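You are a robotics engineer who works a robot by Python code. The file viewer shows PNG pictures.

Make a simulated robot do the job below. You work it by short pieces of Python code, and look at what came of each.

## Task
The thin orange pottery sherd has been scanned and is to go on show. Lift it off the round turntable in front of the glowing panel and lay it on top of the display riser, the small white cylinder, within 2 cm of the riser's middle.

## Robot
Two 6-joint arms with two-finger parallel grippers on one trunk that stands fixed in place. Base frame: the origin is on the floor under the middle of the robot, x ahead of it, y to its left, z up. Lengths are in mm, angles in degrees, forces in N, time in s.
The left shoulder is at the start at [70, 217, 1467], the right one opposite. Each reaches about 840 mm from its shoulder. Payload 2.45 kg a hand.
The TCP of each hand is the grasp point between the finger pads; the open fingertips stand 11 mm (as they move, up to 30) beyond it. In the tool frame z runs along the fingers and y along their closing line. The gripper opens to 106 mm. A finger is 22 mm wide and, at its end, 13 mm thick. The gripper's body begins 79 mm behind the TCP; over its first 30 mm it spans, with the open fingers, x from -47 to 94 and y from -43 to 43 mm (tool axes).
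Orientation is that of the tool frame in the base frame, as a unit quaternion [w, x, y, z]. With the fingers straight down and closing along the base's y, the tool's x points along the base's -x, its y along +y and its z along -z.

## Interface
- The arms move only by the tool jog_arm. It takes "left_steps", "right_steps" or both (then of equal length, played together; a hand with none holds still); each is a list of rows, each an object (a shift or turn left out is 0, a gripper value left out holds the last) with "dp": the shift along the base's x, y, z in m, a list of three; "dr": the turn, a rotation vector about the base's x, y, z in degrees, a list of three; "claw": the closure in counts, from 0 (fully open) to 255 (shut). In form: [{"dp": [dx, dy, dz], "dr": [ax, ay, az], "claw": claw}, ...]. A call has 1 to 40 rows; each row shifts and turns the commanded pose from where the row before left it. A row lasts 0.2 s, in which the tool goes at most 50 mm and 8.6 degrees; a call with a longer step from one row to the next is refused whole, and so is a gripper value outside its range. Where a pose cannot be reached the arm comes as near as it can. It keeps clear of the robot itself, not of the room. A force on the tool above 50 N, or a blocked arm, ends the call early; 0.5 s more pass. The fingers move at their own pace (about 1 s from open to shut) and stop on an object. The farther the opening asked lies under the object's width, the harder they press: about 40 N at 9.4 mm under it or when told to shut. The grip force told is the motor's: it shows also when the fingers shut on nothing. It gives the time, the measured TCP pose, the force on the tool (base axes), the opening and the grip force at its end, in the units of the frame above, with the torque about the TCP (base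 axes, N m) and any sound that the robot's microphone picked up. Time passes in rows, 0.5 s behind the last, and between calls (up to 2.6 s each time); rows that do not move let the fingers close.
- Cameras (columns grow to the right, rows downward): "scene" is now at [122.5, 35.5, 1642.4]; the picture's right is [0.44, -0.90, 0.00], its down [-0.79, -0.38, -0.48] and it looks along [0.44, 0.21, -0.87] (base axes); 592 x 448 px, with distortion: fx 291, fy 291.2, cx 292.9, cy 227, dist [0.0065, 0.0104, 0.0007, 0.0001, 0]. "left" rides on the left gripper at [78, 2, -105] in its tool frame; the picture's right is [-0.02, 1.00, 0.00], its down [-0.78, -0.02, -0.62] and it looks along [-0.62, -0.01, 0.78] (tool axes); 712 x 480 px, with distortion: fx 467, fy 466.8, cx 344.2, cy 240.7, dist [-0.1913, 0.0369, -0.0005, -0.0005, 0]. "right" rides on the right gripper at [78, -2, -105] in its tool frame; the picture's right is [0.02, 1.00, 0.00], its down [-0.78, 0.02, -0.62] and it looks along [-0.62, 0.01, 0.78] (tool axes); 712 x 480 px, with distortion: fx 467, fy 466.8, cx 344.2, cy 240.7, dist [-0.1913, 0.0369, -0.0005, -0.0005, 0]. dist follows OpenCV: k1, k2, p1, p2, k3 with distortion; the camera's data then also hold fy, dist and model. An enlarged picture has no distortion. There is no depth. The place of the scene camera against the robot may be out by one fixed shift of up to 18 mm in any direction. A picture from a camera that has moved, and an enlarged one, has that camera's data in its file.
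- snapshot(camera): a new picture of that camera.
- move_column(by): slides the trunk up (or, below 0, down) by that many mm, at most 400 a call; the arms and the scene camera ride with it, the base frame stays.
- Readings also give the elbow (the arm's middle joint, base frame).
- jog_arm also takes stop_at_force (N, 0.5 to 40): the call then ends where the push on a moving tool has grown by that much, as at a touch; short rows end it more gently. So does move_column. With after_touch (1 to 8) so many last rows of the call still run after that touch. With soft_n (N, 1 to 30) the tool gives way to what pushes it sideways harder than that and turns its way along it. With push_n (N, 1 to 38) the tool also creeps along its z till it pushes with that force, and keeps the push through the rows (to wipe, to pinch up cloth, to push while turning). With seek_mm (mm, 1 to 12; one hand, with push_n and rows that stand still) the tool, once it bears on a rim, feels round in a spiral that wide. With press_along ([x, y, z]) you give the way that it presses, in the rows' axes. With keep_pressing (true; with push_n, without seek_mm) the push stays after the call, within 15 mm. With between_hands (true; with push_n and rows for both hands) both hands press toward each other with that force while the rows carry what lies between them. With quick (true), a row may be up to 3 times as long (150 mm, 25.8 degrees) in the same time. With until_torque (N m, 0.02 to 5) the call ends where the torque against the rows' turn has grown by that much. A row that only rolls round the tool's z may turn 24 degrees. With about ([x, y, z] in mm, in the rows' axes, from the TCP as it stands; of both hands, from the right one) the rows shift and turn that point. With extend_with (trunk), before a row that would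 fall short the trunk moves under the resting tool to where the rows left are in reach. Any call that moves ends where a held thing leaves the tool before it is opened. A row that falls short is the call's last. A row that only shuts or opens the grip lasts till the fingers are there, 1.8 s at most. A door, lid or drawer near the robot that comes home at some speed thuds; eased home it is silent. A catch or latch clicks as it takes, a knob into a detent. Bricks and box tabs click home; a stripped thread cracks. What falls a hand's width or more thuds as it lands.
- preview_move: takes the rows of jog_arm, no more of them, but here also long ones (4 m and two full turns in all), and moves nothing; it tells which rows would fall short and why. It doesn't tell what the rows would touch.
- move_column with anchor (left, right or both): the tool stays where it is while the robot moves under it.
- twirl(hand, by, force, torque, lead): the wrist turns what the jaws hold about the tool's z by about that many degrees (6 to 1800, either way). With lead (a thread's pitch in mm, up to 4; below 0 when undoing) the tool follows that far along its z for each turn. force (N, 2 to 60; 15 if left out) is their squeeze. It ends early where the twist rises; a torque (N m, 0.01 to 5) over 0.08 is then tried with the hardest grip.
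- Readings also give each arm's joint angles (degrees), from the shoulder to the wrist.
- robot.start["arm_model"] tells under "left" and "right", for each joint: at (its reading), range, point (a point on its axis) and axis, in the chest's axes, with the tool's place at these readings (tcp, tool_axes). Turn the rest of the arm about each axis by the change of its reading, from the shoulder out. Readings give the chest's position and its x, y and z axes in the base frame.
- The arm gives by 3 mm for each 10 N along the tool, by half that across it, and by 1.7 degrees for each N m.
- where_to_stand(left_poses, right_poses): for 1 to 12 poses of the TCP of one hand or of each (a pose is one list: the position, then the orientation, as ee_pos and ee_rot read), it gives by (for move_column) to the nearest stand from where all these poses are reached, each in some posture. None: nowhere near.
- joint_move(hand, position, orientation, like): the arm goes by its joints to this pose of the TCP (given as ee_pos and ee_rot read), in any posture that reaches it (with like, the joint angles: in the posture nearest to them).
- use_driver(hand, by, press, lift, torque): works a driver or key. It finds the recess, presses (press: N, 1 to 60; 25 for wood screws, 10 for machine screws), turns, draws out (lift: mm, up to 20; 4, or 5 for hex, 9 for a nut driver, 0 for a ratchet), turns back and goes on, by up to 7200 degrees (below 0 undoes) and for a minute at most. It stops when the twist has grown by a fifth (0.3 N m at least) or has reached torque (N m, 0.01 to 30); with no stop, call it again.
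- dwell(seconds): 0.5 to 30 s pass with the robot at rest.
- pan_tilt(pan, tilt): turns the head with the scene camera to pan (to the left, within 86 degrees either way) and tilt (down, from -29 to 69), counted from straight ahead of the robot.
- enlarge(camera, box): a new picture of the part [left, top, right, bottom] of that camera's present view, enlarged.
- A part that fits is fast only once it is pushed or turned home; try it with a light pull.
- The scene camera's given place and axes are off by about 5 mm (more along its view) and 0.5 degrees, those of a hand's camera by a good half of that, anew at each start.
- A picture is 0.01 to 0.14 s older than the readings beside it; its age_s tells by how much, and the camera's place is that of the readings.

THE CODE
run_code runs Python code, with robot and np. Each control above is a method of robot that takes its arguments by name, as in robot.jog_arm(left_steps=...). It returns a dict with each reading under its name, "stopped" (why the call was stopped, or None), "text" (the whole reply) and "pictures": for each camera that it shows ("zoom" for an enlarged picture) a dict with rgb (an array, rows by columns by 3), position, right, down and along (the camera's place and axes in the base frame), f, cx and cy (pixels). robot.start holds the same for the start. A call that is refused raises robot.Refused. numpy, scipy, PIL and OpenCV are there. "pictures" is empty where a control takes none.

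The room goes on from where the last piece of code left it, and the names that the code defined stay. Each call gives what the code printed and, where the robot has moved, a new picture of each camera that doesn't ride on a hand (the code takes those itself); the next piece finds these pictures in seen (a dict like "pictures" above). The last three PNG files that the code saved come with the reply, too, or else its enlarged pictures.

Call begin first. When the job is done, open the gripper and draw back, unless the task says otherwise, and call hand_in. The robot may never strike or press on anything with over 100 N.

Request:
begin()

```text
The code runs in /workdir/runs/start0.
time_s: 0.0
left_ee_pos: [331.9, 505.9, 1006.9]
left_ee_rot: [-0.001, 0.001, 1.0, -0.001]
left_contact_force: [-0.6, -0.7, 0.8]
left_torque: [-0.02, -0.03, 0.0]
left_grip_width: 106.1
left_finger_force: 0.0
left_joint angles: [-37.5, 83.3, 0.0, 96.7, 78.3, -53.6, 8.2]
left_elbow: [71.1, 512.0, 1420.3]
right_ee_pos: [530.8, -215.7, 1026.0]
right_ee_rot: [-0.001, 0.0, 1.0, -0.001]
right_contact_force: [0.4, 0.6, -0.4]
right_torque: [0.0, 0.0, 0.01]
right_grip_width: 105.9
right_finger_force: 0.0
right_joint angles: [21.8, 0.1, 0.0, 81.0, 0.1, -102.7, 0.0]
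right_elbow: [207.5, -218.1, 1202.2]
trunk travel left (down, up): [-940.0, 0.0]
chest position: [3.4, 2.1, 1466.9]
chest axes: [[1.0, 0.0, -0.0024], [0.0, 1.0, -0.0013], [0.0024, 0.0013, 1.0]]
head pan, tilt: [25.9, 60.8]
at 0 s; pictures: scene
```

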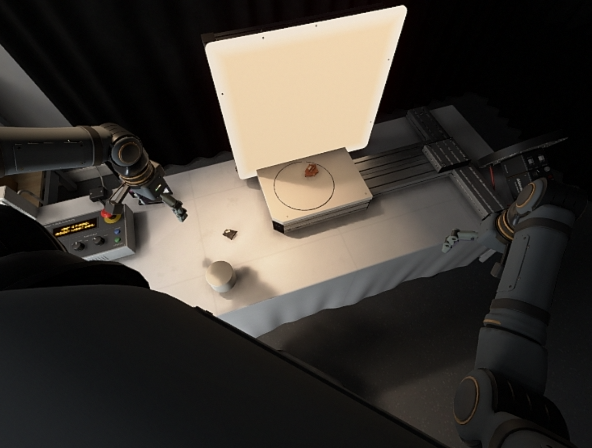

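```python
from PIL import Image
import cv2
print(robot.start.keys())
print(robot.start["arm_model"])
p=robot.start['pictures']['scene']
print({k:v for k,v in p.items() if k!='rgb'})
a=robot.enlarge(camera='scene',box=[250,130,390,240])
Image.fromarray(a['pictures']['zoom']['rgb']).save('a.png')
print({k:v for k,v in a['pictures']['zoom'].items() if k!='rgb'})
b=robot.enlarge(camera='scene',box=[170,210,290,310])
Image.fromarray(b['pictures']['zoom']['rgb']).save('b.png')
l=robot.snapshot(camera='left'); r=robot.snapshot(camera='right')
Image.fromarray(np.vstack([l['pictures']['left']['rgb'],r['pictures']['right']['rgb']])).save('c.png')
```

```text
dict_keys(['stopped', 'text', 'time_s', 'left_ee_pos', 'left_ee_rot', 'left_contact_force', 'left_torque', 'left_grip_width', 'left_finger_force', 'left_joint angles', 'left_elbow', 'right_ee_pos', 'right_ee_rot', 'right_contact_force', 'right_torque', 'right_grip_width', 'right_finger_force', 'right_joint angles', 'right_elbow', 'trunk travel left (down, up)', 'chest position', 'chest axes', 'head pan, tilt', 'pictures', 'arm_model'])
{'left': {'at': [-37.45, 83.32, 0.0, 96.66, 78.35, -53.55, 8.23], 'range': [[-66.0, 170.0], [-23.0, 147.0], [0.0, 0.0], [2.0, 144.0], [-164.0, 164.0], [-115.0, 55.0], [-172.0, 172.0]], 'point': [[66.5, 145.7, 0.8], [66.5, 214.7, 0.9], [60.2, 303.4, -7.3], [69.0, 510.3, -44.2], [152.0, 527.7, -110.0], [327.0, 502.7, -239.7], [327.2, 502.8, -294.7]], 'axis': [[0.0, -1.0, -0.0013], [0.7953, 0.0008, -0.6062], [0.0, 0.0, 0.0], [-0.6021, -0.1153, -0.7901], [-0.7981, 0.1143, 0.5915], [-0.1432, -0.9897, -0.002], [-0.0034, -0.0016, 1.0]], 'slides': [False, False, False, False, False, False, False], 'tcp': [327.7, 503.0, -456.7], 'tool_axes': [[-1.0, 0.0001, -0.0034], [0.0001, 1.0, 0.0016], [0.0034, 0.0016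, -1.0]]}, 'right': {'at': [21.78, 0.07, 0.0, 80.97, 0.09, -102.68, 0.01], 'range': [[-66.0, 170.0], [-23.0, 147.0], [0.0, 0.0], [2.0, 144.0], [-164.0, 164.0], [-115.0, 55.0], [-172.0, 172.0]], 'point': [[66.5, -149.6, 0.4], [66.5, -218.7, 0.3], [99.8, -218.6, -82.5], [205.0, -218.6, -264.7], [312.2, -218.7, -270.6], [525.9, -218.8, -221.7], [526.1, -218.7, -276.7]], 'axis': [[0.0, -1.0, -0.0013], [-0.9277, 0.0005, -0.3733], [0.0, 0.0, 0.0], [-0.0004, -1.0, -0.0003], [0.9748, -0.0005, 0.2231], [-0.0001, -1.0, -0.0017], [0.0037, 0.0017, -1.0]], 'slides': [False, False, False, False, False, False, False], 'tcp': [526.7, -218.4, -438.6], 'tool_axes': [[-1.0, 0.0003, -0.0037], [0.0003, 1.0, 0.0017], [0.0037, 0.0017, -1.0]]}}
{'position': array([ 122.5,   35.5, 1642.4]), 'right': array([ 4.362e-01, -8.998e-01,  2.000e-04]), 'down': array([-0.7869, -0.3816, -0.485 ]), 'along': array([ 0.4365,  0.2114, -0.8745]), 'f': 291.0, 'cx': 292.9, 'cy': 227.0, 'fy': 291.2, 'dist': array([0.0065, 0.0104, 0.0007, 0.0001, 0.    ]), 'model': 'radial', 'age_s': 0.097}
{'position': array([ 122.5,   35.5, 1642.4]), 'right': array([ 4.362e-01, -8.998e-01,  2.000e-04]), 'down': array([-0.7869, -0.3816, -0.485 ]), 'along': array([ 0.4365,  0.2114, -0.8745]), 'f': 1192.8, 'cx': 185.0, 'cy': 397.2, 'age_s': 0.097}
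at 0 s; pictures: a.png, b.png, c.png
```

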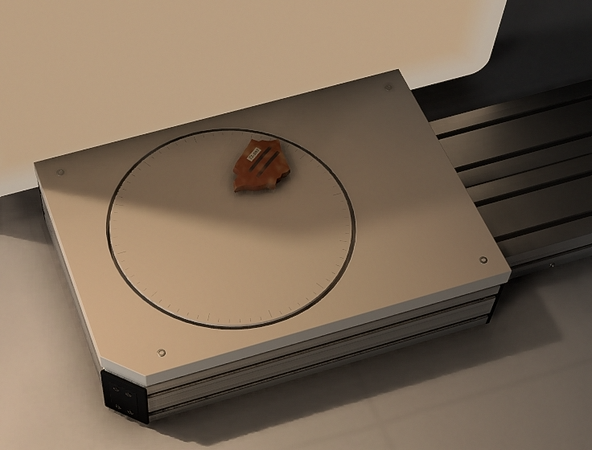

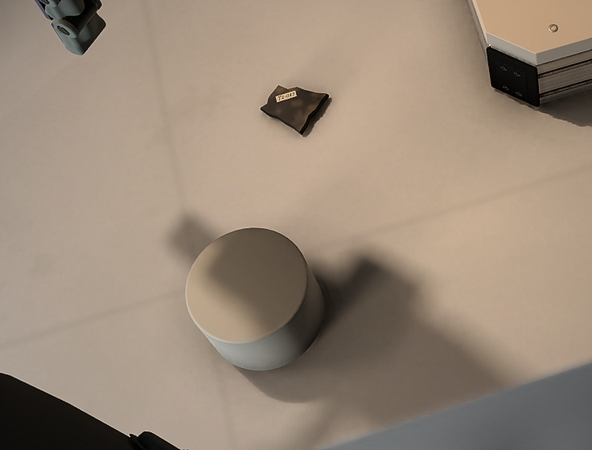

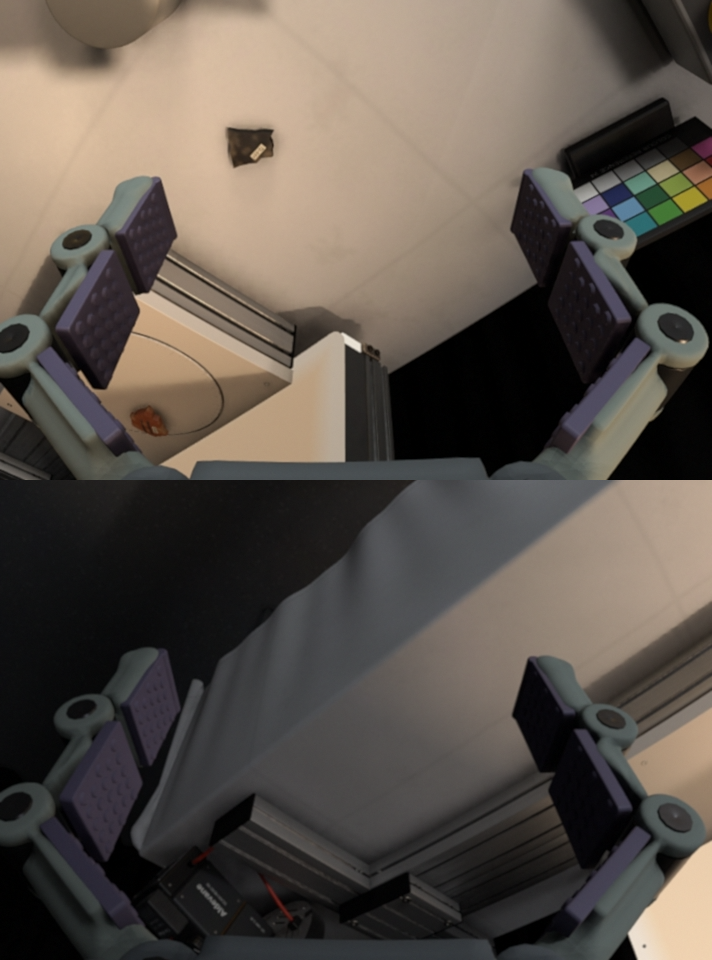

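```python
from scipy.spatial.transform import Rotation as Rot
def ray(p,u,v):
    fx=p['f']; fy=p.get('fy',fx)
    K=np.array([[fx,0,p['cx']],[0,fy,p['cy']],[0,0,1.]])
    if p.get('dist') is not None:
        xy=cv2.undistortPointsIter(np.array([[[u,v]]],float),K,np.array(p['dist'],float),None,None,(3,100,1e-9))[0,0]
    else: xy=np.array([(u-p['cx'])/fx,(v-p['cy'])/fy])
    d=np.array(p['right'])*xy[0]+np.array(p['down'])*xy[1]+np.array(p['along'])
    return np.array(p['position'],float),d/np.linalg.norm(d)
def onz(p,u,v,z):
    o,d=ray(p,u,v); return o+d*(z-o[2])/d[2]
def tri(*rs):
    A=np.zeros((3,3));b=np.zeros(3)
    for o,d in rs:
        M=np.eye(3)-np.outer(d,d);A+=M;b+=M@o
    X=np.linalg.solve(A,b)
    return X,[float(np.linalg.norm(np.cross(X-o,d))) for o,d in rs]
def proj(p,X):
    X=np.atleast_2d(np.array(X,float))-p['position']
    c=np.stack([X@p['right'],X@p['down'],X@p['along']],1)
    fx=p['f']; fy=p.get('fy',fx)
    K=np.array([[fx,0,p['cx']],[0,fy,p['cy']],[0,0,1.]])
    d=np.array(p['dist'],float) if p.get('dist') is not None else np.zeros(5)
    return cv2.projectPoints(c,np.zeros(3),np.zeros(3),K,d)[0][:,0]
np.set_printoptions(precision=2,suppress=True)
S0=robot.start['pictures']['scene']; A0=a['pictures']['zoom'];B0=b['pictures']['zoom'];L0=l['pictures']['left'];R0=r['pictures']['right']
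print(L0['position'],L0['along'])
print('orange',tri(ray(A0,261,166),ray(L0,149,420)))
print('dark label',tri(ray(B0,286,96),ray(L0,259,152)))
print('tt far-left corner',tri(ray(A0,35,163),ray(L0,292,382)))
print('riser at z', [onz(B0,246,285,z) for z in (750,800,850)])
c=robot.enlarge(camera='scene',box=[285,150,335,190]);Image.fromarray(c['pictures']['zoom']['rgb']).save('a.png')
c2=robot.enlarge(camera='left',box=[90,370,220,470]);Image.fromarray(c2['pictures']['zoom']['rgb']).save('b.png')
c3=robot.enlarge(camera='scene',box=[180,0,440,200]);Image.fromarray(c3['pictures']['zoom']['rgb']).save('c.png')
```

```text
[ 254.9  507.5 1112.1] [ 0.62 -0.01 -0.78]
orange (array([749.56, 265.29, 838.76]), [7.360187137681533, 7.360187137681693])
dark label (array([438.05, 434.26, 771.9 ]), [7.40223747803414, 7.402237478034135])
tt far-left corner (array([675.55, 446.53, 828.91]), [6.789956607442074, 6.789956607442271])
riser at z [array([310.91, 391.17, 750.  ]), array([300.35, 371.24, 800.  ]), array([289.8 , 351.31, 850.  ])]
at 0 s; pictures: a.png, b.png, c.png
```

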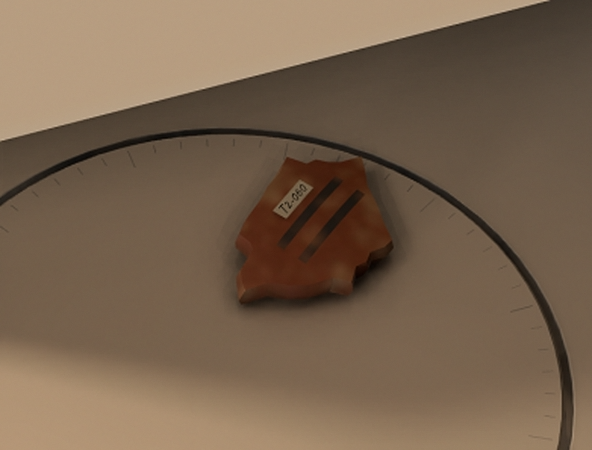

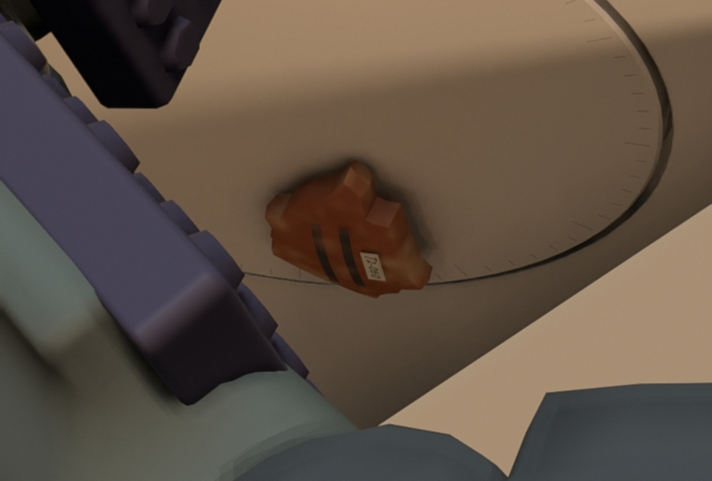

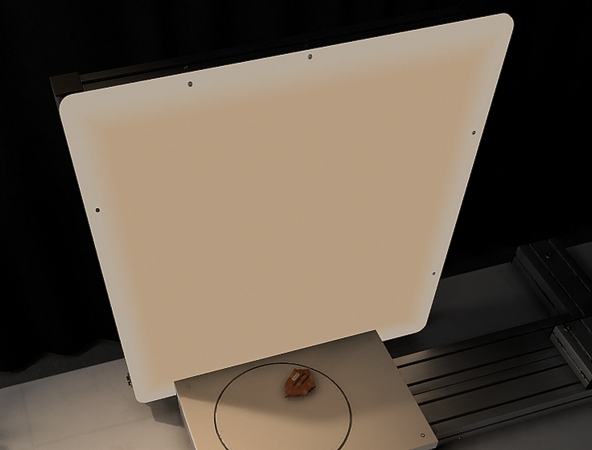

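```python
C0=c['pictures']['zoom'];C3=c3['pictures']['zoom']
zt=830
for n,uv in dict(fl=(35,163),fr=(399,69),nr=(511,271),nl=(147,377),nl2=(101,360)).items(): print(n,onz(A0,*uv,zt))
for uv in [(288,156),(363,158),(393,247),(352,290),(238,300),(236,243)]: print(uv,onz(C0,*uv,zt+6))
fl=onz(A0,35,163,zt);fr=onz(A0,399,69,zt)
e=(fr-fl)/np.linalg.norm(fr-fl);n=np.array([-e[1],e[0],0]);print(e,n)
def onplane(p,u,v,P,n):
    o,d=ray(p,u,v);return o+d*((P-o)@n)/(d@n)
for off in (0,15,30):
  print(off,[onplane(C3,*uv,fl+n*off,n) for uv in [(60,97),(513,14),(425,331),(135,403)]])
print((onz(A0,261,166,836)-fl)@n)
print([onz(A0,*uv,zt) for uv in [(108,232),(355,225),(228,129),(235,328)]])
```

```text
fl [681.42 451.95 830.  ]
fr [924.22 205.39 830.  ]
nr [753.14  41.28 830.  ]
nl [531.31 266.69 830.  ]
nl2 [529.29 306.49 830.  ]
(288, 156) [784.62 290.7  836.  ]
(363, 158) [794.31 268.81 836.  ]
(393, 247) [765.14 245.74 836.  ]
(352, 290) [743.84 250.43 836.  ]
(238, 300) [724.77 280.73 836.  ]
(236, 243) [745.08 290.78 836.  ]
[ 0.7  -0.71  0.  ] [0.71 0.7  0.  ]
0 [array([ 636.19,  497.88, 1276.33]), array([ 984.7 ,  143.97, 1276.12]), array([993.15, 135.4 , 795.04]), array([633.66, 500.45, 804.47])]
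15 [array([ 647.35,  507.92, 1268.37]), array([1003.44,  146.33, 1268.17]), array([1012.07,  137.57,  776.63]), array([644.77, 510.55, 786.26])]
30 [array([ 658.51,  517.97, 1260.42]), array([1022.17,  148.69, 1260.21]), array([1030.98,  139.74,  758.22]), array([655.87, 520.65, 768.06])]
-71.04177906199308
[array([643.07, 359.86, 830.  ]), array([740.82, 175.11, 830.  ]), array([790.26, 316.51, 830.  ]), array([602.86, 223.46, 830.  ])]
at 0 s; pictures: none, as the robot has not moved
```

```python
def q2R(q): return Rot.from_quat([q[1],q[2],q[3],q[0]])
def R2q(R):
    q=R.as_quat(); return [float(q[3]),float(q[0]),float(q[1]),float(q[2])]
def ori(yaw,tilt,roll=0):
    # yaw: heading (deg) of tool -x; tilt: fingers lean forward along heading
    R0_=Rot.from_matrix(np.array([[-1,0,0],[0,1,0],[0,0,-1.]]))
    return Rot.from_euler('z',yaw,degrees=True)*Rot.from_euler('x',roll,degrees=True)*Rot.from_euler('y',-tilt,degrees=True)*R0_
print(ori(45,20).as_matrix())
for yaw in (0,15,30,45):
  for tilt in (10,20,25,30,35,40,50):
    R=ori(yaw,tilt); z=R.as_matrix()[:,2]
    P=np.array([758,270,835])-z*22
    w=robot.where_to_stand(left_poses=[list(map(float,P))+R2q(R)])
    print(yaw,tilt,w['text'][:200].replace('\n',' | '))
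print('table edge',[onz(S0,*uv,765) for uv in [(213,316),(300,290),(450,247)]])
```

```text
[[-0.66 -0.71  0.24]
 [-0.66  0.71  0.24]
 [-0.34 -0.   -0.94]]
0 10 by: None
0 20 by: None
0 25 by: -400.0
0 30 by: -400.0
0 35 by: -400.0
0 40 by: -400.0
0 50 by: -500.0
15 10 by: None
15 20 by: None
15 25 by: -400.0
15 30 by: -400.0
15 35 by: -400.0
15 40 by: -400.0
15 50 by: -500.0
30 10 by: None
30 20 by: None
30 25 by: None
30 30 by: -400.0
30 35 by: -400.0
30 40 by: -400.0
30 50 by: -500.0
45 10 by: None
45 20 by: None
45 25 by: None
45 30 by: None
45 35 by: None
45 40 by: -400.0
45 50 by: -400.0
table edge [array([188.53, 328.69, 765.  ]), array([370.69, 131.34, 765.  ]), array([ 719.56, -253.52,  765.  ])]
at 0 s; pictures: scene
```

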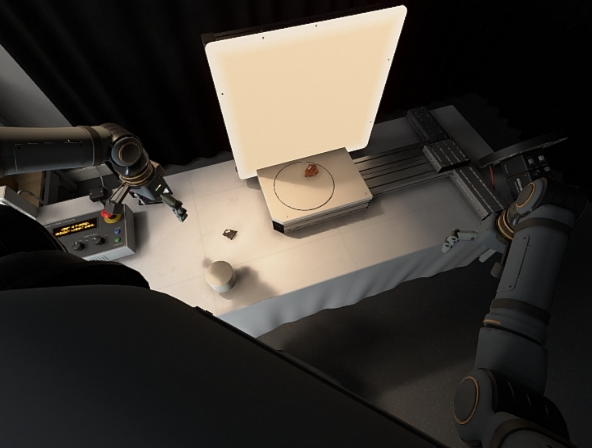

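```python
state=robot.start
def upd(r):
    global state
    state=r; return r
def pose(h='left'): return np.array(state[h+'_ee_pos'],float), q2R(state[h+'_ee_rot'])
def rows_to(P,R,h='left',step=25,ang=5,claw=None,frm=None):
    p0,R0_=frm if frm is not None else pose(h)
    dp=np.array(P,float)-p0; dr=(R*R0_.inv()).as_rotvec(degrees=True)
    n=int(max(1,np.ceil(np.linalg.norm(dp)/step),np.ceil(np.linalg.norm(dr)/ang)))
    rows=[{'dp':(dp/n/1000).tolist(),'dr':(dr/n).tolist()} for _ in range(n)]
    if claw is not None:
        for r_ in rows: r_['claw']=int(claw)
    return rows
def brief(r,h='left'):
    print('stopped',r['stopped'],'| pos',r[h+'_ee_pos'],'rot',r[h+'_ee_rot'],'F',r[h+'_contact_force'],'T',r[h+'_torque'],'w',r[h+'_grip_width'],'ff',r[h+'_finger_force'],'\n  elbow',r[h+'_elbow'],'q',r[h+'_joint angles'],'chest',r['chest position'], {k:r[k] for k in r if 'sound' in k})
def go(P,R,h='left',step=25,ang=5,claw=None,**kw):
    r=upd(robot.jog_arm(**{h+'_steps':rows_to(P,R,h,step,ang,claw)},**kw)); brief(r,h); return r
def prev(P,R,h='left'):
    r=robot.preview_move(**{h+'_steps':rows_to(P,R,h)}); print(r['text']); return r
def save(p,name): Image.fromarray(p['rgb']).save(name)
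def snap(cam='left',name=None):
    p=robot.snapshot(camera=cam)['pictures'][cam]
    if name: save(p,name)
    return p
def zoom(cam,box,name=None):
    p=robot.enlarge(camera=cam,box=[int(x) for x in box])['pictures']['zoom']
    if name: save(p,name)
    return p
prev([550,290,1000],ori(5,0))
prev([400,-290,1026],ori(0,0),'right')
```

```text
every row is in reach
every row is in reach
at 0 s; pictures: scene
```

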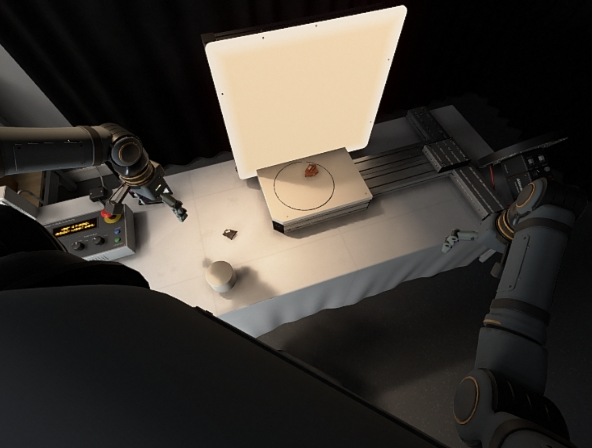

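```python
go([400,-290,1026],ori(0,0),'right')
prev([250,440,1000],ori(0,0))
go([250,440,1000],ori(0,0))
V1=snap('left','a.png')
prev([270,310,980],ori(0,0))
go([270,310,980],ori(0,0))
V2=snap('left','b.png')
```

```text
stopped None | pos [397.7, -291.4, 1026.9] rot [-0.001, 0.0, 1.0, -0.001] F [-0.7, 0.6, 0.3] T [0.02, 0.0, 0.0] w 105.9 ff 0.0 
  elbow [78.2, -323.8, 1189.3] q [-4.1, 20.9, 0.0, 110.7, 21.6, -105.2, 7.5] chest [2.3, 1.0, 1466.9] {}
left hand would fall short: row 1, 2, 3, 4, 5 (row 1: the arm can't take that pose from this posture; short by 16.0 mm and 0.0 degrees; no clear posture reaches the last pose from here; it does with the tool turned by [0.0, 15.0, 0.0] degrees about the base axes; with extend_with the robot looks for a place from which the rows are in reach)
stopped None | pos [328.7, 500.9, 1006.2] rot [-0.001, 0.001, 1.0, -0.001] F [0.3, -0.4, 0.6] T [-0.02, 0.01, 0.01] w 106.1 ff 0.1 
  elbow [96.8, 513.4, 1455.9] q [-44.5, 91.6, 0.0, 97.6, 84.2, -45.8, 10.5] chest [3.6, 1.4, 1467.3] {}
every row is in reach
stopped None | pos [320.3, 470.0, 1001.9] rot [-0.002, 0.001, 1.0, -0.001] F [-0.4, 1.0, -0.5] T [0.03, 0.01, 0.0] w 106.1 ff 0.0 
  elbow [81.9, 515.8, 1437.1] q [-42.6, 86.6, 0.0, 103.0, 75.2, -49.6, 17.2] chest [3.3, 0.9, 1467.7] {}
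at 5 s; pictures: scene, a.png, b.png
```

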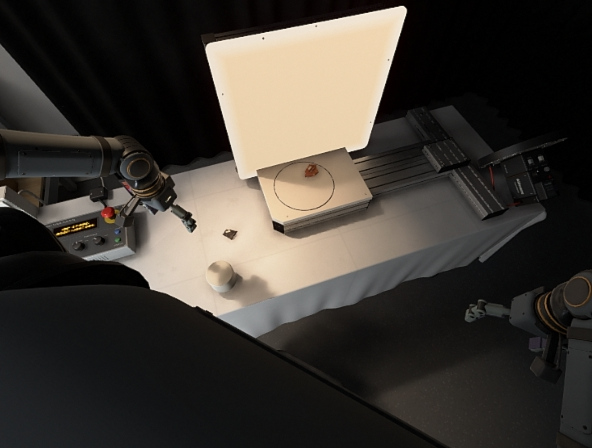

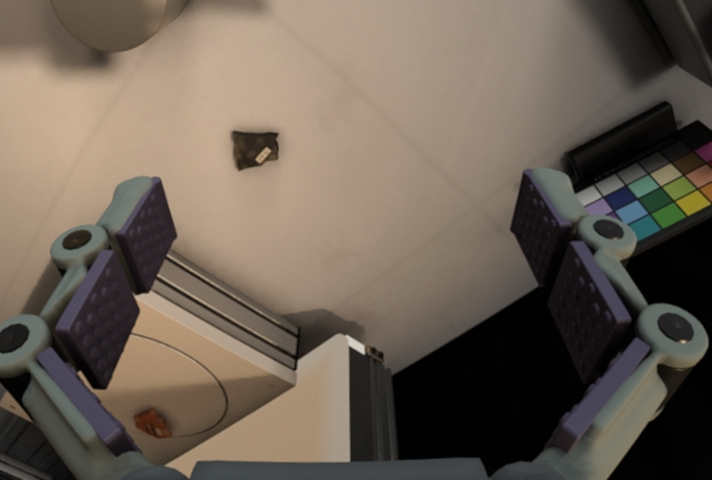

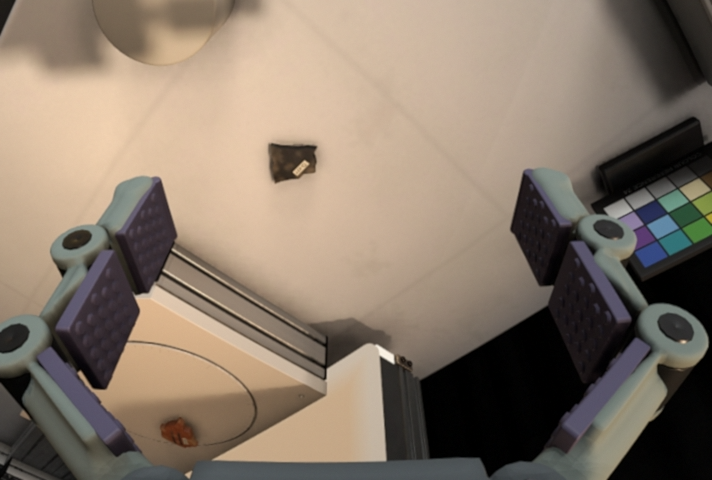

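```python
print(state['text'])
AM=robot.start['arm_model']['left']
def fk(q,chest=None,full=False):
    T=np.eye(4);pts=[]
    for i in range(7):
        pt=np.array(AM['point'][i]);ax=np.array(AM['axis'][i])
        pts.append((T@np.r_[pt,1])[:3])
        if np.linalg.norm(ax)<.5: continue
        Rm=Rot.from_rotvec(ax/np.linalg.norm(ax)*np.radians(q[i]-AM['at'][i])).as_matrix()
        Ti=np.eye(4);Ti[:3,:3]=Rm;Ti[:3,3]=pt-Rm@pt
        T=T@Ti
    P=(T@np.r_[AM['tcp'],1])[:3];Rm=T[:3,:3]@np.array(AM['tool_axes']).T
    ch=np.array(state['chest position']) if chest is None else np.array(chest)
    if full: return P+ch,Rm,np.array(pts)+ch
    return P+ch,Rm
from scipy.optimize import least_squares
idx=[0,1,3,4,5,6];lo=np.array([AM['range'][i][0] for i in idx]);hi=np.array([AM['range'][i][1] for i in idx])
def ik(P,R,q0,chest=None):
    def f(x):
        q=np.zeros(7);q[idx]=x;p,Rm=fk(q,chest)
        return np.r_[p-P,200*(Rot.from_matrix(Rm)*R.inv()).as_rotvec()]
    s=least_squares(f,np.clip(np.array(q0,float)[idx],lo+.01,hi-.01),bounds=(lo,hi))
    q=np.zeros(7);q[idx]=s.x;return q,np.linalg.norm(s.fun)
def allik(P,R,chest=None,n=25):
    rs=np.random.RandomState(0);out=[]
    for _ in range(n):
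        q0=np.zeros(7);q0[idx]=lo+(hi-lo)*rs.rand(6)
        q,e_=ik(np.array(P,float),R,q0,chest)
        if e_<1 and not any(np.abs(q-o).max()<2 for o in out): out.append(q)
    for q in out: print('   q',q.round(0),'elbow',fk(q,chest,True)[2][3].round(0))
    return out
print(fk(state['left_joint angles']))
for P,R,ch in [([270,310,980],ori(0,0),1467),([550,290,1000],ori(5,0),1467),([748,270,855],ori(5,27),1067),([748,270,855],ori(15,30),1067),([748,270,855],ori(5,30),1167),([290,360,855],ori(5,27),1467),([290,360,855],ori(5,27),1267),([290,360,855],ori(45,27),1367)]:
    print(P,ch);allik(P,R,[3,1,ch])
```

```text
time_s: 4.7
left_ee_pos: [320.3, 470.0, 1001.9]
left_ee_rot: [-0.002, 0.001, 1.0, -0.001]
left_contact_force: [-0.4, 1.0, -0.5]
left_torque: [0.03, 0.01, 0.0]
left_grip_width: 106.1
left_finger_force: 0.0
left_joint angles: [-42.6, 86.6, 0.0, 103.0, 75.2, -49.6, 17.2]
left_elbow: [81.9, 515.8, 1437.1]
left hand out of reach, approached as far as the arm can: row 2 (row 2: the arm can't take that pose from this posture; short by 11.0 mm and 0.0 degrees)
right_ee_pos: [397.9, -291.2, 1026.8]
right_ee_rot: [-0.001, 0.0, 1.0, -0.001]
right_contact_force: [0.2, -0.3, -0.3]
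right_torque: [-0.01, 0.01, 0.01]
right_grip_width: 105.9
right_finger_force: 0.1
right_joint angles: [-4.1, 20.9, 0.0, 110.5, 21.5, -105.1, 7.4]
right_elbow: [77.2, -323.3, 1188.8]
left joints allow a turn about the tool's z of: [190.0, -150.0]
trunk travel left (down, up): [-941.0, -1.0]
chest position: [3.3, 0.9, 1467.7]
chest axes: [[1.0, 0.0, -0.0019], [0.0, 1.0, -0.001], [0.0019, 0.001, 1.0]]
head pan, tilt: [25.9, 60.8]
(array([ 318.09,  469.7 , 1004.22]), array([[-1., -0.,  0.],
       [-0.,  1.,  0.],
       [-0.,  0., -1.]]))
[270, 310, 980] 1467
   q [-34.  39.   0. 123.  32. -83.  20.] elbow [ -33.  404. 1260.]
[550, 290, 1000] 1467
   q [ 26.  10.   0.  68.   9. -95.   1.] elbow [ 227.  265. 1219.]
[748, 270, 855] 1067
   q [ 61.   5.   0.  52.   2. -86.   2.] elbow [342. 242. 949.]
[748, 270, 855] 1067
   q [ 58.   3.   0.  56.  -5. -85.  12.] elbow [338. 231. 936.]
[748, 270, 855] 1167
   q [ 51.   5.   0.  51.   2. -72.   2.] elbow [ 319.  241. 1005.]
[290, 360, 855] 1467
   q [-38.  28.   0.  96.  18. -32.  14.] elbow [ -68.  354. 1241.]
   q [ -38.   28.    0.   96. -162.   32. -166.] elbow [ -68.  354. 1241.]
[290, 360, 855] 1267
[290, 360, 855] 1367
   q [-41.  27.   0. 120.  -4. -64.  67.] elbow [ -81.  353. 1149.]
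at 5 s; pictures: none, as the robot has not moved
```

```python
def simpath(P,R,n=8,chest=None):
    p0,R0_=pose();q=np.array(state['left_joint angles'])
    dr=(R*R0_.inv()).as_rotvec()
    for t in np.linspace(0,1,n+1)[1:]:
        q,e_=ik(p0+(np.array(P)-p0)*t,Rot.from_rotvec(dr*t)*R0_,q,chest)
        pts=fk(q,chest,True)[2]
        print(round(t,2),q.round(0),'err',round(e_,1),'elbow',pts[3].round(0),'wrist',pts[5].round(0))
def go(P,R,h='left',step=25,ang=5,claw=None,check=True,**kw):
    rows=rows_to(P,R,h,step,ang,claw)
    if check:
        t=robot.preview_move(**{h+'_steps':rows})['text']
        if 'every row is in reach' not in t: raise RuntimeError(t)
    r=upd(robot.jog_arm(**{h+'_steps':rows},**kw)); brief(r,h)
    for ln in r['text'].split('\n'):
        if not any(ln.startswith(k) for k in ('time_s','left_','right_','trunk','chest','head')): print('  !',ln)
    return r
simpath([430,400,990],ori(0,0))
go([430,400,990],ori(0,0),step=15)
V3=snap('left','a.png')
```

```text
0.12 [-28.  68.   0. 101.  63. -67.  11.] err 0.0 elbow [  44.  492. 1357.] wrist [ 335.  462. 1217.]
0.25 [-22.  61.   0. 100.  58. -74.   9.] err 0.0 elbow [  44.  476. 1323.] wrist [ 348.  453. 1216.]
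0.38 [-17.  55.   0.  99.  53. -79.   7.] err 0.0 elbow [  49.  459. 1297.] wrist [ 362.  444. 1214.]
0.5 [-12.  50.   0.  97.  49. -82.   5.] err 0.0 elbow [  58.  443. 1275.] wrist [ 376.  435. 1213.]
0.62 [ -8.  45.   0.  95.  45. -86.   4.] err 0.0 elbow [  69.  427. 1257.] wrist [ 389.  426. 1211.]
0.75 [ -5.  41.   0.  94.  41. -88.   2.] err 0.0 elbow [  81.  412. 1243.] wrist [ 403.  418. 1210.]
0.88 [ -1.  37.   0.  92.  38. -90.   1.] err 0.0 elbow [  94.  397. 1232.] wrist [ 416.  409. 1208.]
1.0 [  2.  34.   0.  90.  34. -91.  -0.] err 0.0 elbow [ 107.  382. 1223.] wrist [ 430.  400. 1207.]
stopped None | pos [427.5, 397.9, 988.9] rot [-0.001, 0.001, 1.0, -0.001] F [-0.1, -0.7, -0.2] T [0.01, -0.01, -0.01] w 106.1 ff 0.1 
  elbow [101.0, 385.1, 1222.5] q [0.7, 34.4, 0.0, 91.0, 34.5, -91.6, 0.6] chest [2.9, 0.1, 1468.6] {}
  ! left joints allow a turn about the tool's z of: [170.0, -170.0]
at 8 s; pictures: scene, a.png
```

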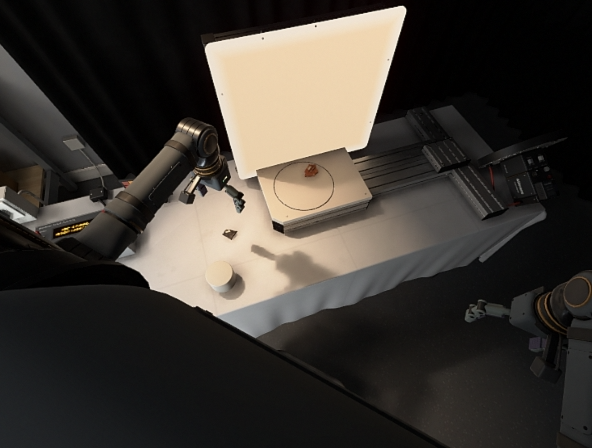

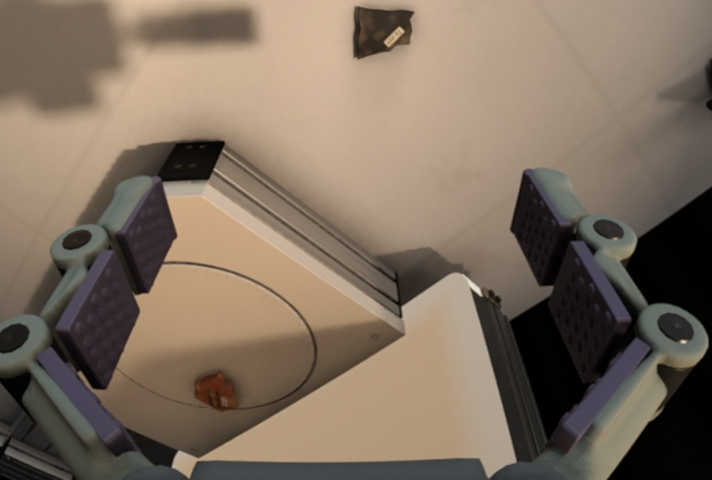

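```python
Z3=zoom('left',[170,350,270,430])
simpath([330,330,970],ori(0,-12),4)
go([330,330,970],ori(0,-12),step=20)
V4=snap('left','a.png')
simpath([270,290,940],ori(10,-8),4)
go([270,290,940],ori(10,-8),step=20)
V5=snap('left','b.png')
```

```text
0.25 [ -2.  33.   0.  94.  33. -94.   2.] err 0.0 elbow [  92.  376. 1219.] wrist [ 415.  381. 1201.]
0.5 [ -5.  31.   0.  97.  32. -97.   4.] err 0.0 elbow [  78.  369. 1213.] wrist [ 402.  364. 1195.]
0.75 [  -7.   29.    0.  100.   30. -100.    5.] err 0.0 elbow [  65.  360. 1208.] wrist [ 388.  347. 1189.]
1.0 [ -10.   27.    0.  102.   27. -103.    6.] err 0.0 elbow [  52.  348. 1202.] wrist [ 375.  330. 1182.]
stopped None | pos [330.0, 330.2, 971.6] rot [-0.101, -0.001, 0.995, 0.004] F [0.0, 0.6, -0.9] T [-0.02, 0.04, 0.0] w 106.1 ff 0.0 
  elbow [49.4, 350.9, 1201.0] q [-10.8, 26.9, 0.0, 104.1, 27.4, -103.3, 6.7] chest [2.1, -0.9, 1467.7] {}
  ! left joints allow a turn about the tool's z of: [170.0, -160.0]
0.25 [ -14.   26.    0.  106.   27. -101.   10.] err 0.0 elbow [  34.  346. 1203.] wrist [ 355.  320. 1177.]
0.5 [-18.  26.   0. 108.  26. -98.  13.] err 0.0 elbow [  16.  343. 1204.] wrist [ 337.  312. 1170.]
0.75 [-21.  25.   0. 110.  25. -96.  16.] err 0.0 elbow [  -1.  338. 1205.] wrist [ 318.  304. 1162.]
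1.0 [-25.  23.   0. 112.  24. -93.  18.] err 0.0 elbow [ -18.  331. 1207.] wrist [ 300.  295. 1155.]
stopped None | pos [271.1, 292.2, 940.2] rot [-0.074, -0.086, 0.994, -0.008] F [0.4, -0.6, -0.1] T [0.05, 0.0, -0.03] w 106.1 ff 0.0 
  elbow [-16.2, 332.0, 1208.1] q [-24.4, 23.0, 0.0, 111.8, 23.7, -93.8, 18.3] chest [2.0, -1.1, 1467.7] {}
  ! left joints allow a turn about the tool's z of: [190.0, -150.0]
at 11 s; pictures: scene, a.png, b.png
```

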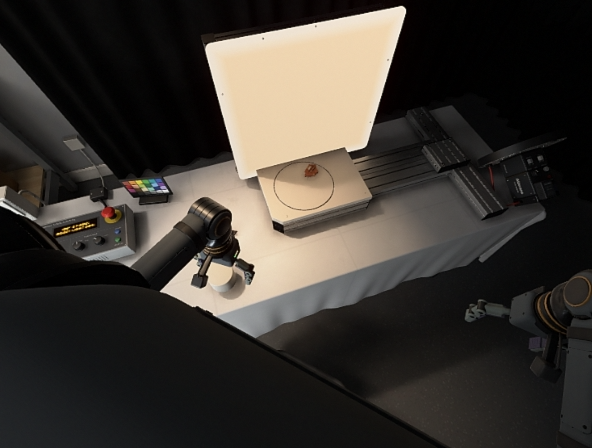

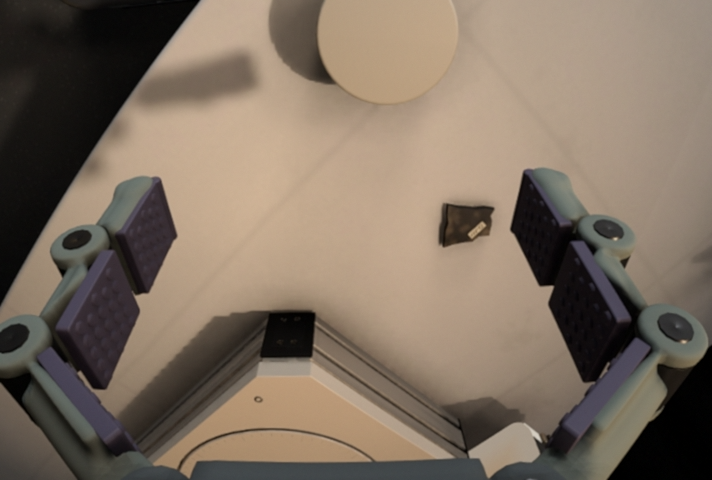

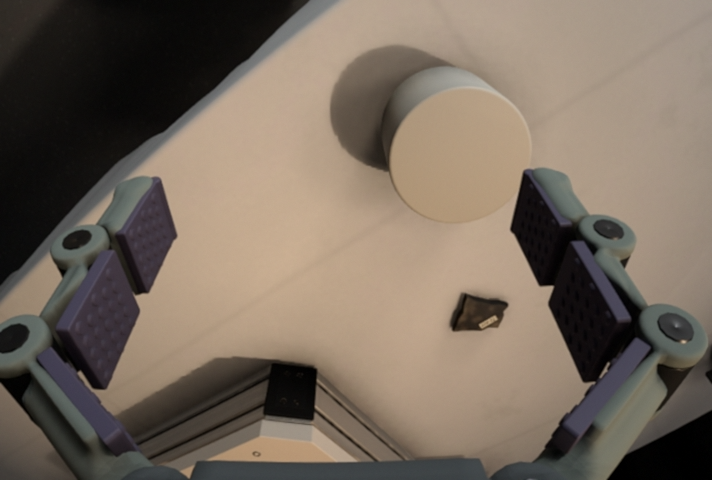

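```python
obs=[(V5,[(389,160),(460,87.5),(531,147),(457,222),(410,104),(412,205),(510,105)]),
     (V4,[(318,35),(387,104),(458,33),(338,84),(437,83)]),
     (V2,[(160,65),(93,5),(113,47),(207,43)]),
     (L0,[(107,47),(46,2),(150,30)])]
def f(x):
    out=[]
    for p,uvs in obs:
        for uv in uvs:
            X=onz(p,*uv,x[2]);out.append(np.hypot(*(X[:2]-x[:2]))-x[3])
    return out
s=least_squares(f,[295,360,830,40]);print(s.x,np.round(s.fun,1));RIS=s.x
print('dark label',tri(ray(L0,259,152),ray(V3,394,37),ray(V4,477,230),ray(V5,488,322)))
print('tt corner',tri(ray(L0,292,382),ray(V3,405,333),ray(V2,326,393)))
print('tt corner near',tri(ray(V3,204,196),ray(V4,309,375),ray(V5,312,442)))
print('scene riser',onz(B0,246,285,RIS[2]))
go([420,300,970],ori(5,0),step=25)
simpath([560,280,960],ori(5,5),3)
go([560,280,960],ori(5,5),step=25)
V6=snap('left','a.png')
```

```text
[285.37 356.91 817.69  39.33] [ 0.9 -0.9 -0.7  0.3  2.7 -0.6 -1.9 -1.7 -2.1  1.3 -2.3 -0.5 -0.2 -0.1
  1.1  1.4 -0.   1.7  1.7]
dark label (array([430.41, 432.82, 769.3 ]), [0.7463963896439734, 1.2572246206399595, 3.0148742989686577, 1.3990893529342825])
tt corner (array([657.83, 445.09, 833.84]), [0.37161121410068976, 0.20518513878535302, 0.30838551443963286])
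tt corner near (array([512.35, 303.38, 837.34]), [0.8996810889193942, 2.3911867731445615, 1.5758257072179898])
scene riser [296.62 364.19 817.69]
stopped None | pos [420.2, 298.9, 969.6] rot [0.002, -0.044, 0.999, -0.001] F [0.3, -0.1, 0.3] T [-0.02, -0.01, 0.01] w 106.1 ff 0.0 
  elbow [91.6, 301.5, 1185.7] q [-1.3, 16.9, 0.0, 97.5, 17.1, -95.6, 7.2] chest [2.5, 0.0, 1467.9] {}
  ! left joints allow a turn about the tool's z of: [180.0, -160.0]
0.33 [  7.  13.   0.  87.  13. -93.   4.] err 0.0 elbow [ 136.  282. 1185.] wrist [ 460.  292. 1183.]
0.67 [ 16.  10.   0.  76.  10. -89.   3.] err 0.0 elbow [ 178.  267. 1195.] wrist [ 501.  285. 1180.]
1.0 [ 25.   8.   0.  63.   7. -83.   2.] err 0.0 elbow [ 220.  255. 1214.] wrist [ 541.  278. 1176.]
stopped None | pos [561.2, 279.5, 959.8] rot [0.044, -0.044, 0.998, 0.003] F [-0.2, 0.2, -0.2] T [-0.02, -0.04, -0.01] w 106.1 ff 0.1 
  elbow [215.8, 257.0, 1208.9] q [24.0, 7.6, 0.0, 65.1, 6.6, -84.0, 1.8] chest [4.4, -1.3, 1467.5] {}
  ! left joints allow a turn about the tool's z of: [170.0, -170.0]
at 15 s; pictures: scene, a.png
```

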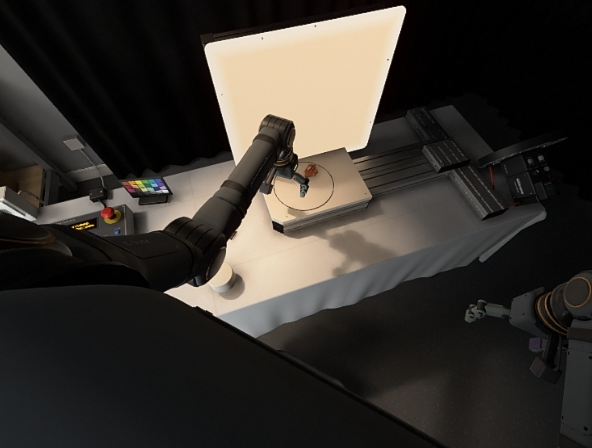

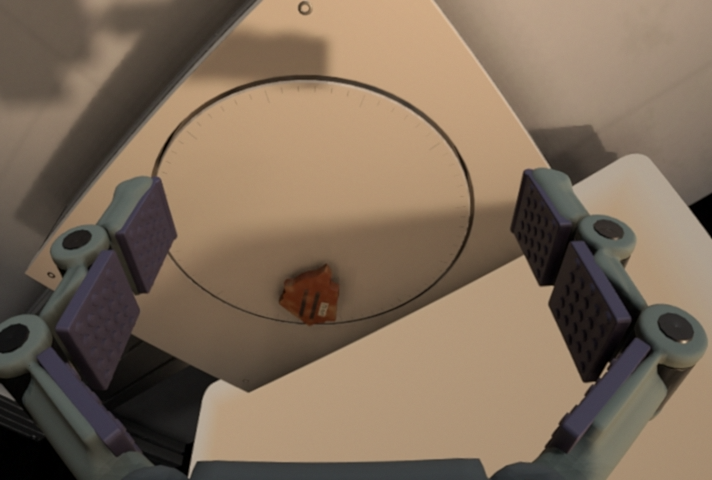

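```python
Z6=zoom('left',[250,252,370,333],'a.png')
go([590,160,900],ori(30,12),step=20)
V7=snap('left','b.png')
uv=proj(V7,[742,268,840])[0];print(uv)
Z7=zoom('left',[uv[0]-66,uv[1]-45,uv[0]+66,uv[1]+45],'c.png')
```

```text
stopped None | pos [590.4, 159.6, 899.4] rot [0.099, -0.256, 0.961, 0.028] F [0.0, 0.9, 0.3] T [0.02, 0.02, 0.02] w 106.1 ff 0.1 
  elbow [251.1, 173.8, 1230.7] q [31.7, -8.1, 0.0, 41.6, -14.9, -64.1, 38.9] chest [3.3, -0.3, 1468.3] {}
  ! left joints allow a turn about the tool's z of: [210.0, -130.0]
[374.94 340.33]
at 18 s; pictures: scene, a.png, b.png, c.png
```

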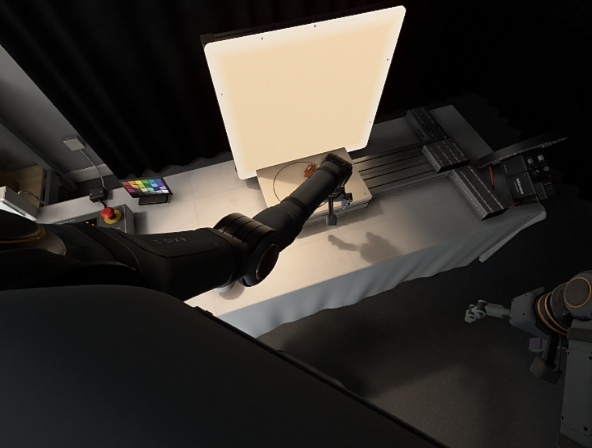

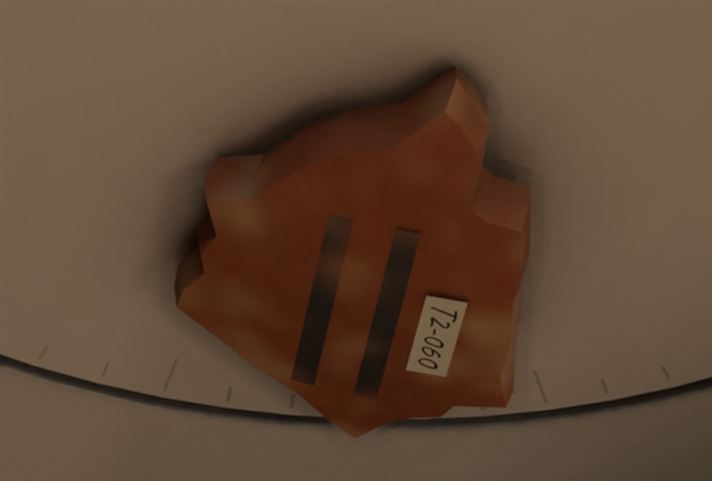

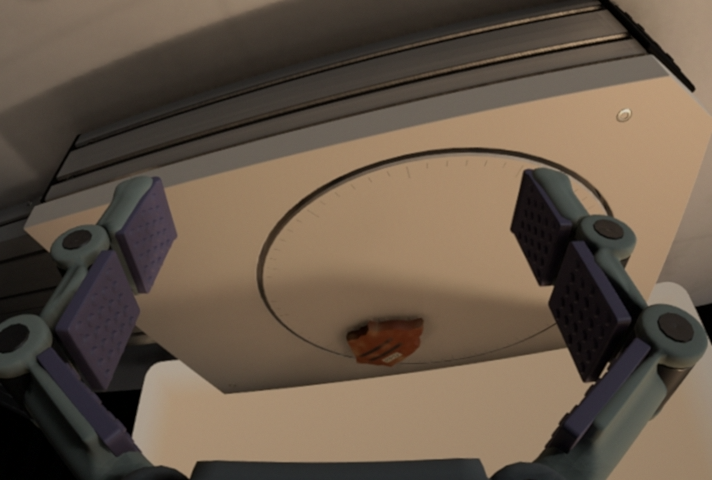

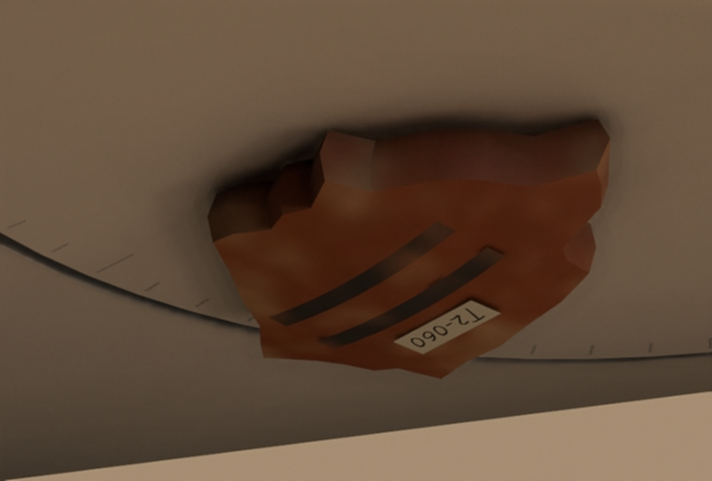

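```python
pairs={'lab1':((426,295),(472,300)),'lab2':((468,302),(502,314)),'lab3':((446,376),(421,354)),'lab4':((406,370),(394,339)),
'tipfar':((355,437),(263,357)),'farleft':((507,406),(441,378)),'neartop':((445,113),(597,171)),'nearbot':((456,66),(600,119)),
'righttop':((179,305),(214,241)),'leftnear_top':((521,232),(588,273)),'r2':((215,236),(312,207)),'r3':((202,274),(272,227)),'r1bot':((218,156),(328,131)),'r0bot':((265,154),(375,141))}
SH={}
for k,(u1,u2) in pairs.items():
    X,e_=tri(ray(Z6,*u1),ray(Z7,*u2));SH[k]=X;print(k,X,np.round(e_,1))
print('screw',tri(ray(V6,305,8),ray(V7,624,116),ray(V4,258,399),ray(V5,256,454)))
print('far right corner',tri(ray(V6,248,392),ray(V7,225,393),ray(V3,198,458)))
ring=[(V6,[(310,77),(472,205),(320,323),(200,286),(165,150),(440,280),(420,112)]),(V7,[(260,272),(460,151),(330,190),(300,336),(500,350),(580,178)]),(V3,[(316,350),(180,264),(250,407),(270,288)])]
def f(x):
    return [np.hypot(*(onz(p,*uv,x[2])[:2]-x[:2]))-x[3] for p,uvs in ring for uv in uvs]
s=least_squares(f,[680,270,835,100]);print(s.x,np.round(s.fun,1))
print('panel bl',tri(ray(V6,640,153),ray(V3,460,272),ray(L0,343,332),ray(V7,672,282)))
print('panel br',tri(ray(V6,205,390),ray(V7,148,368),ray(V3,176,455)))
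```

```text
lab1 [727.82 275.56 852.88] [0.5 0.5]
lab2 [728.54 280.56 853.23] [0.6 0.6]
lab3 [743.87 278.48 852.67] [0.7 0.7]
lab4 [742.91 273.62 852.34] [0.4 0.4]
tipfar [765.18 267.35 846.79] [0.6 0.6]
farleft [751.1  286.36 851.43] [0.6 0.6]
neartop [702.11 276.72 847.19] [0.5 0.5]
nearbot [701.67 277.81 840.13] [0.5 0.5]
righttop [739.3  245.45 846.77] [0.6 0.6]
leftnear_top [717.83 286.26 851.1 ] [0.6 0.6]
r2 [723.95 250.34 848.26] [0.5 0.5]
r3 [730.85 248.68 848.27] [0.3 0.3]
r1bot [718.97 250.07 840.29] [0.6 0.6]
r0bot [717.44 255.73 840.97] [0.6 0.6]
screw (array([536.89, 262.08, 837.65]), [0.996488739943938, 1.2132627118590182, 2.77439828190097, 1.7512297706290498])
far right corner (array([889.38, 208.12, 838.91]), [0.40605687653866374, 0.25993969163888014, 0.1998265945189272])
[670.28 268.03 839.93 100.09] [ 0.3 -0.8 -1.3  0.7 -0.1  0.1  0.2  1.8 -0.5 -1.6  1.4  1.  -0.8  0.2
 -0.4 -2.1  2. ]
panel bl (array([626.42, 497.27, 792.54]), [2.7269847521370667, 1.4440229211605078, 1.3688908540751372, 1.7114790392573411])
panel br (array([969.34, 145.56, 798.72]), [1.0710176056348062, 1.4397601448040322, 0.468017836614987])
at 18 s; pictures: none, as the robot has not moved
```

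```python
for tilt in (15,18,20,25):
  for ch in (1217,1167,1117):
    R=ori(0,tilt);M=R.as_matrix()
    P=np.array([736,266,841])-M[:,0]*11-M[:,2]*25
    for PP in (P,P+[-30,0,70]):
        q,e_=ik(PP,R,[50,5,0,50,2,-80,2],[3,0,ch])
        print(tilt,ch,PP.round(0),q.round(0),round(e_,1),fk(q,[3,0,ch],True)[2][3].round(0))
go([560,240,940],ori(0,15),step=20)
go([400,-290,1026],ori(115,0),'right',ang=8)
snap('right','a.png');
```

```text
15 1217 [740. 266. 868.] [ 71.   5.   0.  11.   3. -66.  -5.] 7.0 [ 360.  239. 1150.]
15 1217 [710. 266. 938.] [ 58.   5.   0.  48.   4. -91.  -4.] 0.0 [ 337.  243. 1087.]
15 1167 [740. 266. 868.] [ 76.   5.   0.  11.   2. -72.  -5.] 0.3 [ 364.  239. 1125.]
15 1167 [710. 266. 938.] [ 62.   6.   0.  50.   4. -97.  -4.] 0.0 [ 345.  244. 1055.]
15 1117 [740. 266. 868.] [ 73.   5.   0.  25.   3. -83.  -4.] 0.0 [ 362.  240. 1060.]
15 1117 [710. 266. 938.] [  67.    6.    0.   50.    4. -102.   -4.] 0.0 [ 354.  244. 1029.]
18 1217 [739. 266. 868.] [ 66.   5.   0.  19.   4. -68.  -5.] 0.0 [ 353.  240. 1127.]
18 1217 [709. 266. 938.] [ 54.   6.   0.  54.   5. -91.  -3.] 0.0 [ 327.  245. 1070.]
18 1167 [739. 266. 868.] [ 64.   5.   0.  33.   4. -79.  -4.] 0.0 [ 349.  241. 1065.]
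18 1167 [709. 266. 938.] [ 58.   6.   0.  56.   5. -97.  -3.] 0.0 [ 337.  245. 1037.]
18 1117 [739. 266. 868.] [ 66.   5.   0.  38.   4. -86.  -4.] 0.0 [ 353.  241. 1025.]
18 1117 [709. 266. 938.] [  63.    6.    0.   56.    4. -102.   -3.] 0.0 [ 347.  245. 1011.]
20 1217 [738. 266. 868.] [ 60.   5.   0.  30.   4. -71.  -5.] 0.0 [ 342.  241. 1097.]
20 1217 [708. 266. 938.] [ 52.   6.   0.  58.   5. -90.  -3.] 0.0 [ 321.  246. 1059.]
20 1167 [738. 266. 868.] [ 60.   5.   0.  39.   4. -80.  -4.] 0.0 [ 342.  242. 1047.]
20 1167 [708. 266. 938.] [ 56.   6.   0.  60.   5. -96.  -3.] 0.0 [ 332.  246. 1027.]
20 1117 [738. 266. 868.] [ 63.   5.   0.  43.   4. -86.  -4.] 0.0 [ 347.  242. 1010.]
20 1117 [708. 266. 938.] [  61.    6.    0.   60.    5. -101.   -3.] 0.0 [ 343.  246. 1001.]
25 1217 [735. 266. 868.] [ 52.   5.   0.  44.   5. -71.  -4.] 0.0 [ 321.  243. 1058.]
25 1217 [705. 266. 938.] [ 47.   6.   0.  66.   6. -88.  -3.] 0.0 [ 306.  248. 1037.]
25 1167 [735. 266. 868.] [ 53.   6.   0.  51.   5. -79.  -4.] 0.0 [ 325.  244. 1015.]
25 1167 [705. 266. 938.] [ 51.   7.   0.  68.   6. -94.  -2.] 0.0 [ 318.  249. 1005.]
25 1117 [735. 266. 868.] [ 56.   6.   0.  54.   5. -86.  -3.] 0.0 [332. 245. 979.]
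25 1117 [705. 266. 938.] [ 56.   7.   0.  68.   6. -99.  -2.] 0.0 [331. 249. 978.]
stopped None | pos [559.3, 242.4, 941.1] rot [0.133, -0.003, 0.991, -0.003] F [0.2, 0.6, 0.0] T [0.02, -0.01, 0.01] w 106.1 ff 0.1 
  elbow [174.9, 236.8, 1187.3] q [15.4, 3.8, 0.0, 73.1, 4.2, -73.2, -0.9] chest [2.9, 0.1, 1468.3] {}
  ! left joints allow a turn about the tool's z of: [170.0, -170.0]
stopped None | pos [400.6, -289.2, 1025.7] rot [0.002, 0.845, -0.535, -0.003] F [-0.2, 0.6, 0.3] T [0.02, -0.01, 0.07] w 105.9 ff 0.0 
  elbow [80.1, -315.3, 1186.1] q [-3.6, 19.5, 0.0, 110.0, 20.2, -105.4, -108.5] chest [4.1, -0.7, 1468.6] {}
  ! right joints allow a turn about the tool's z of: [280.0, -60.0]
at 24 s; pictures: scene, a.png
```

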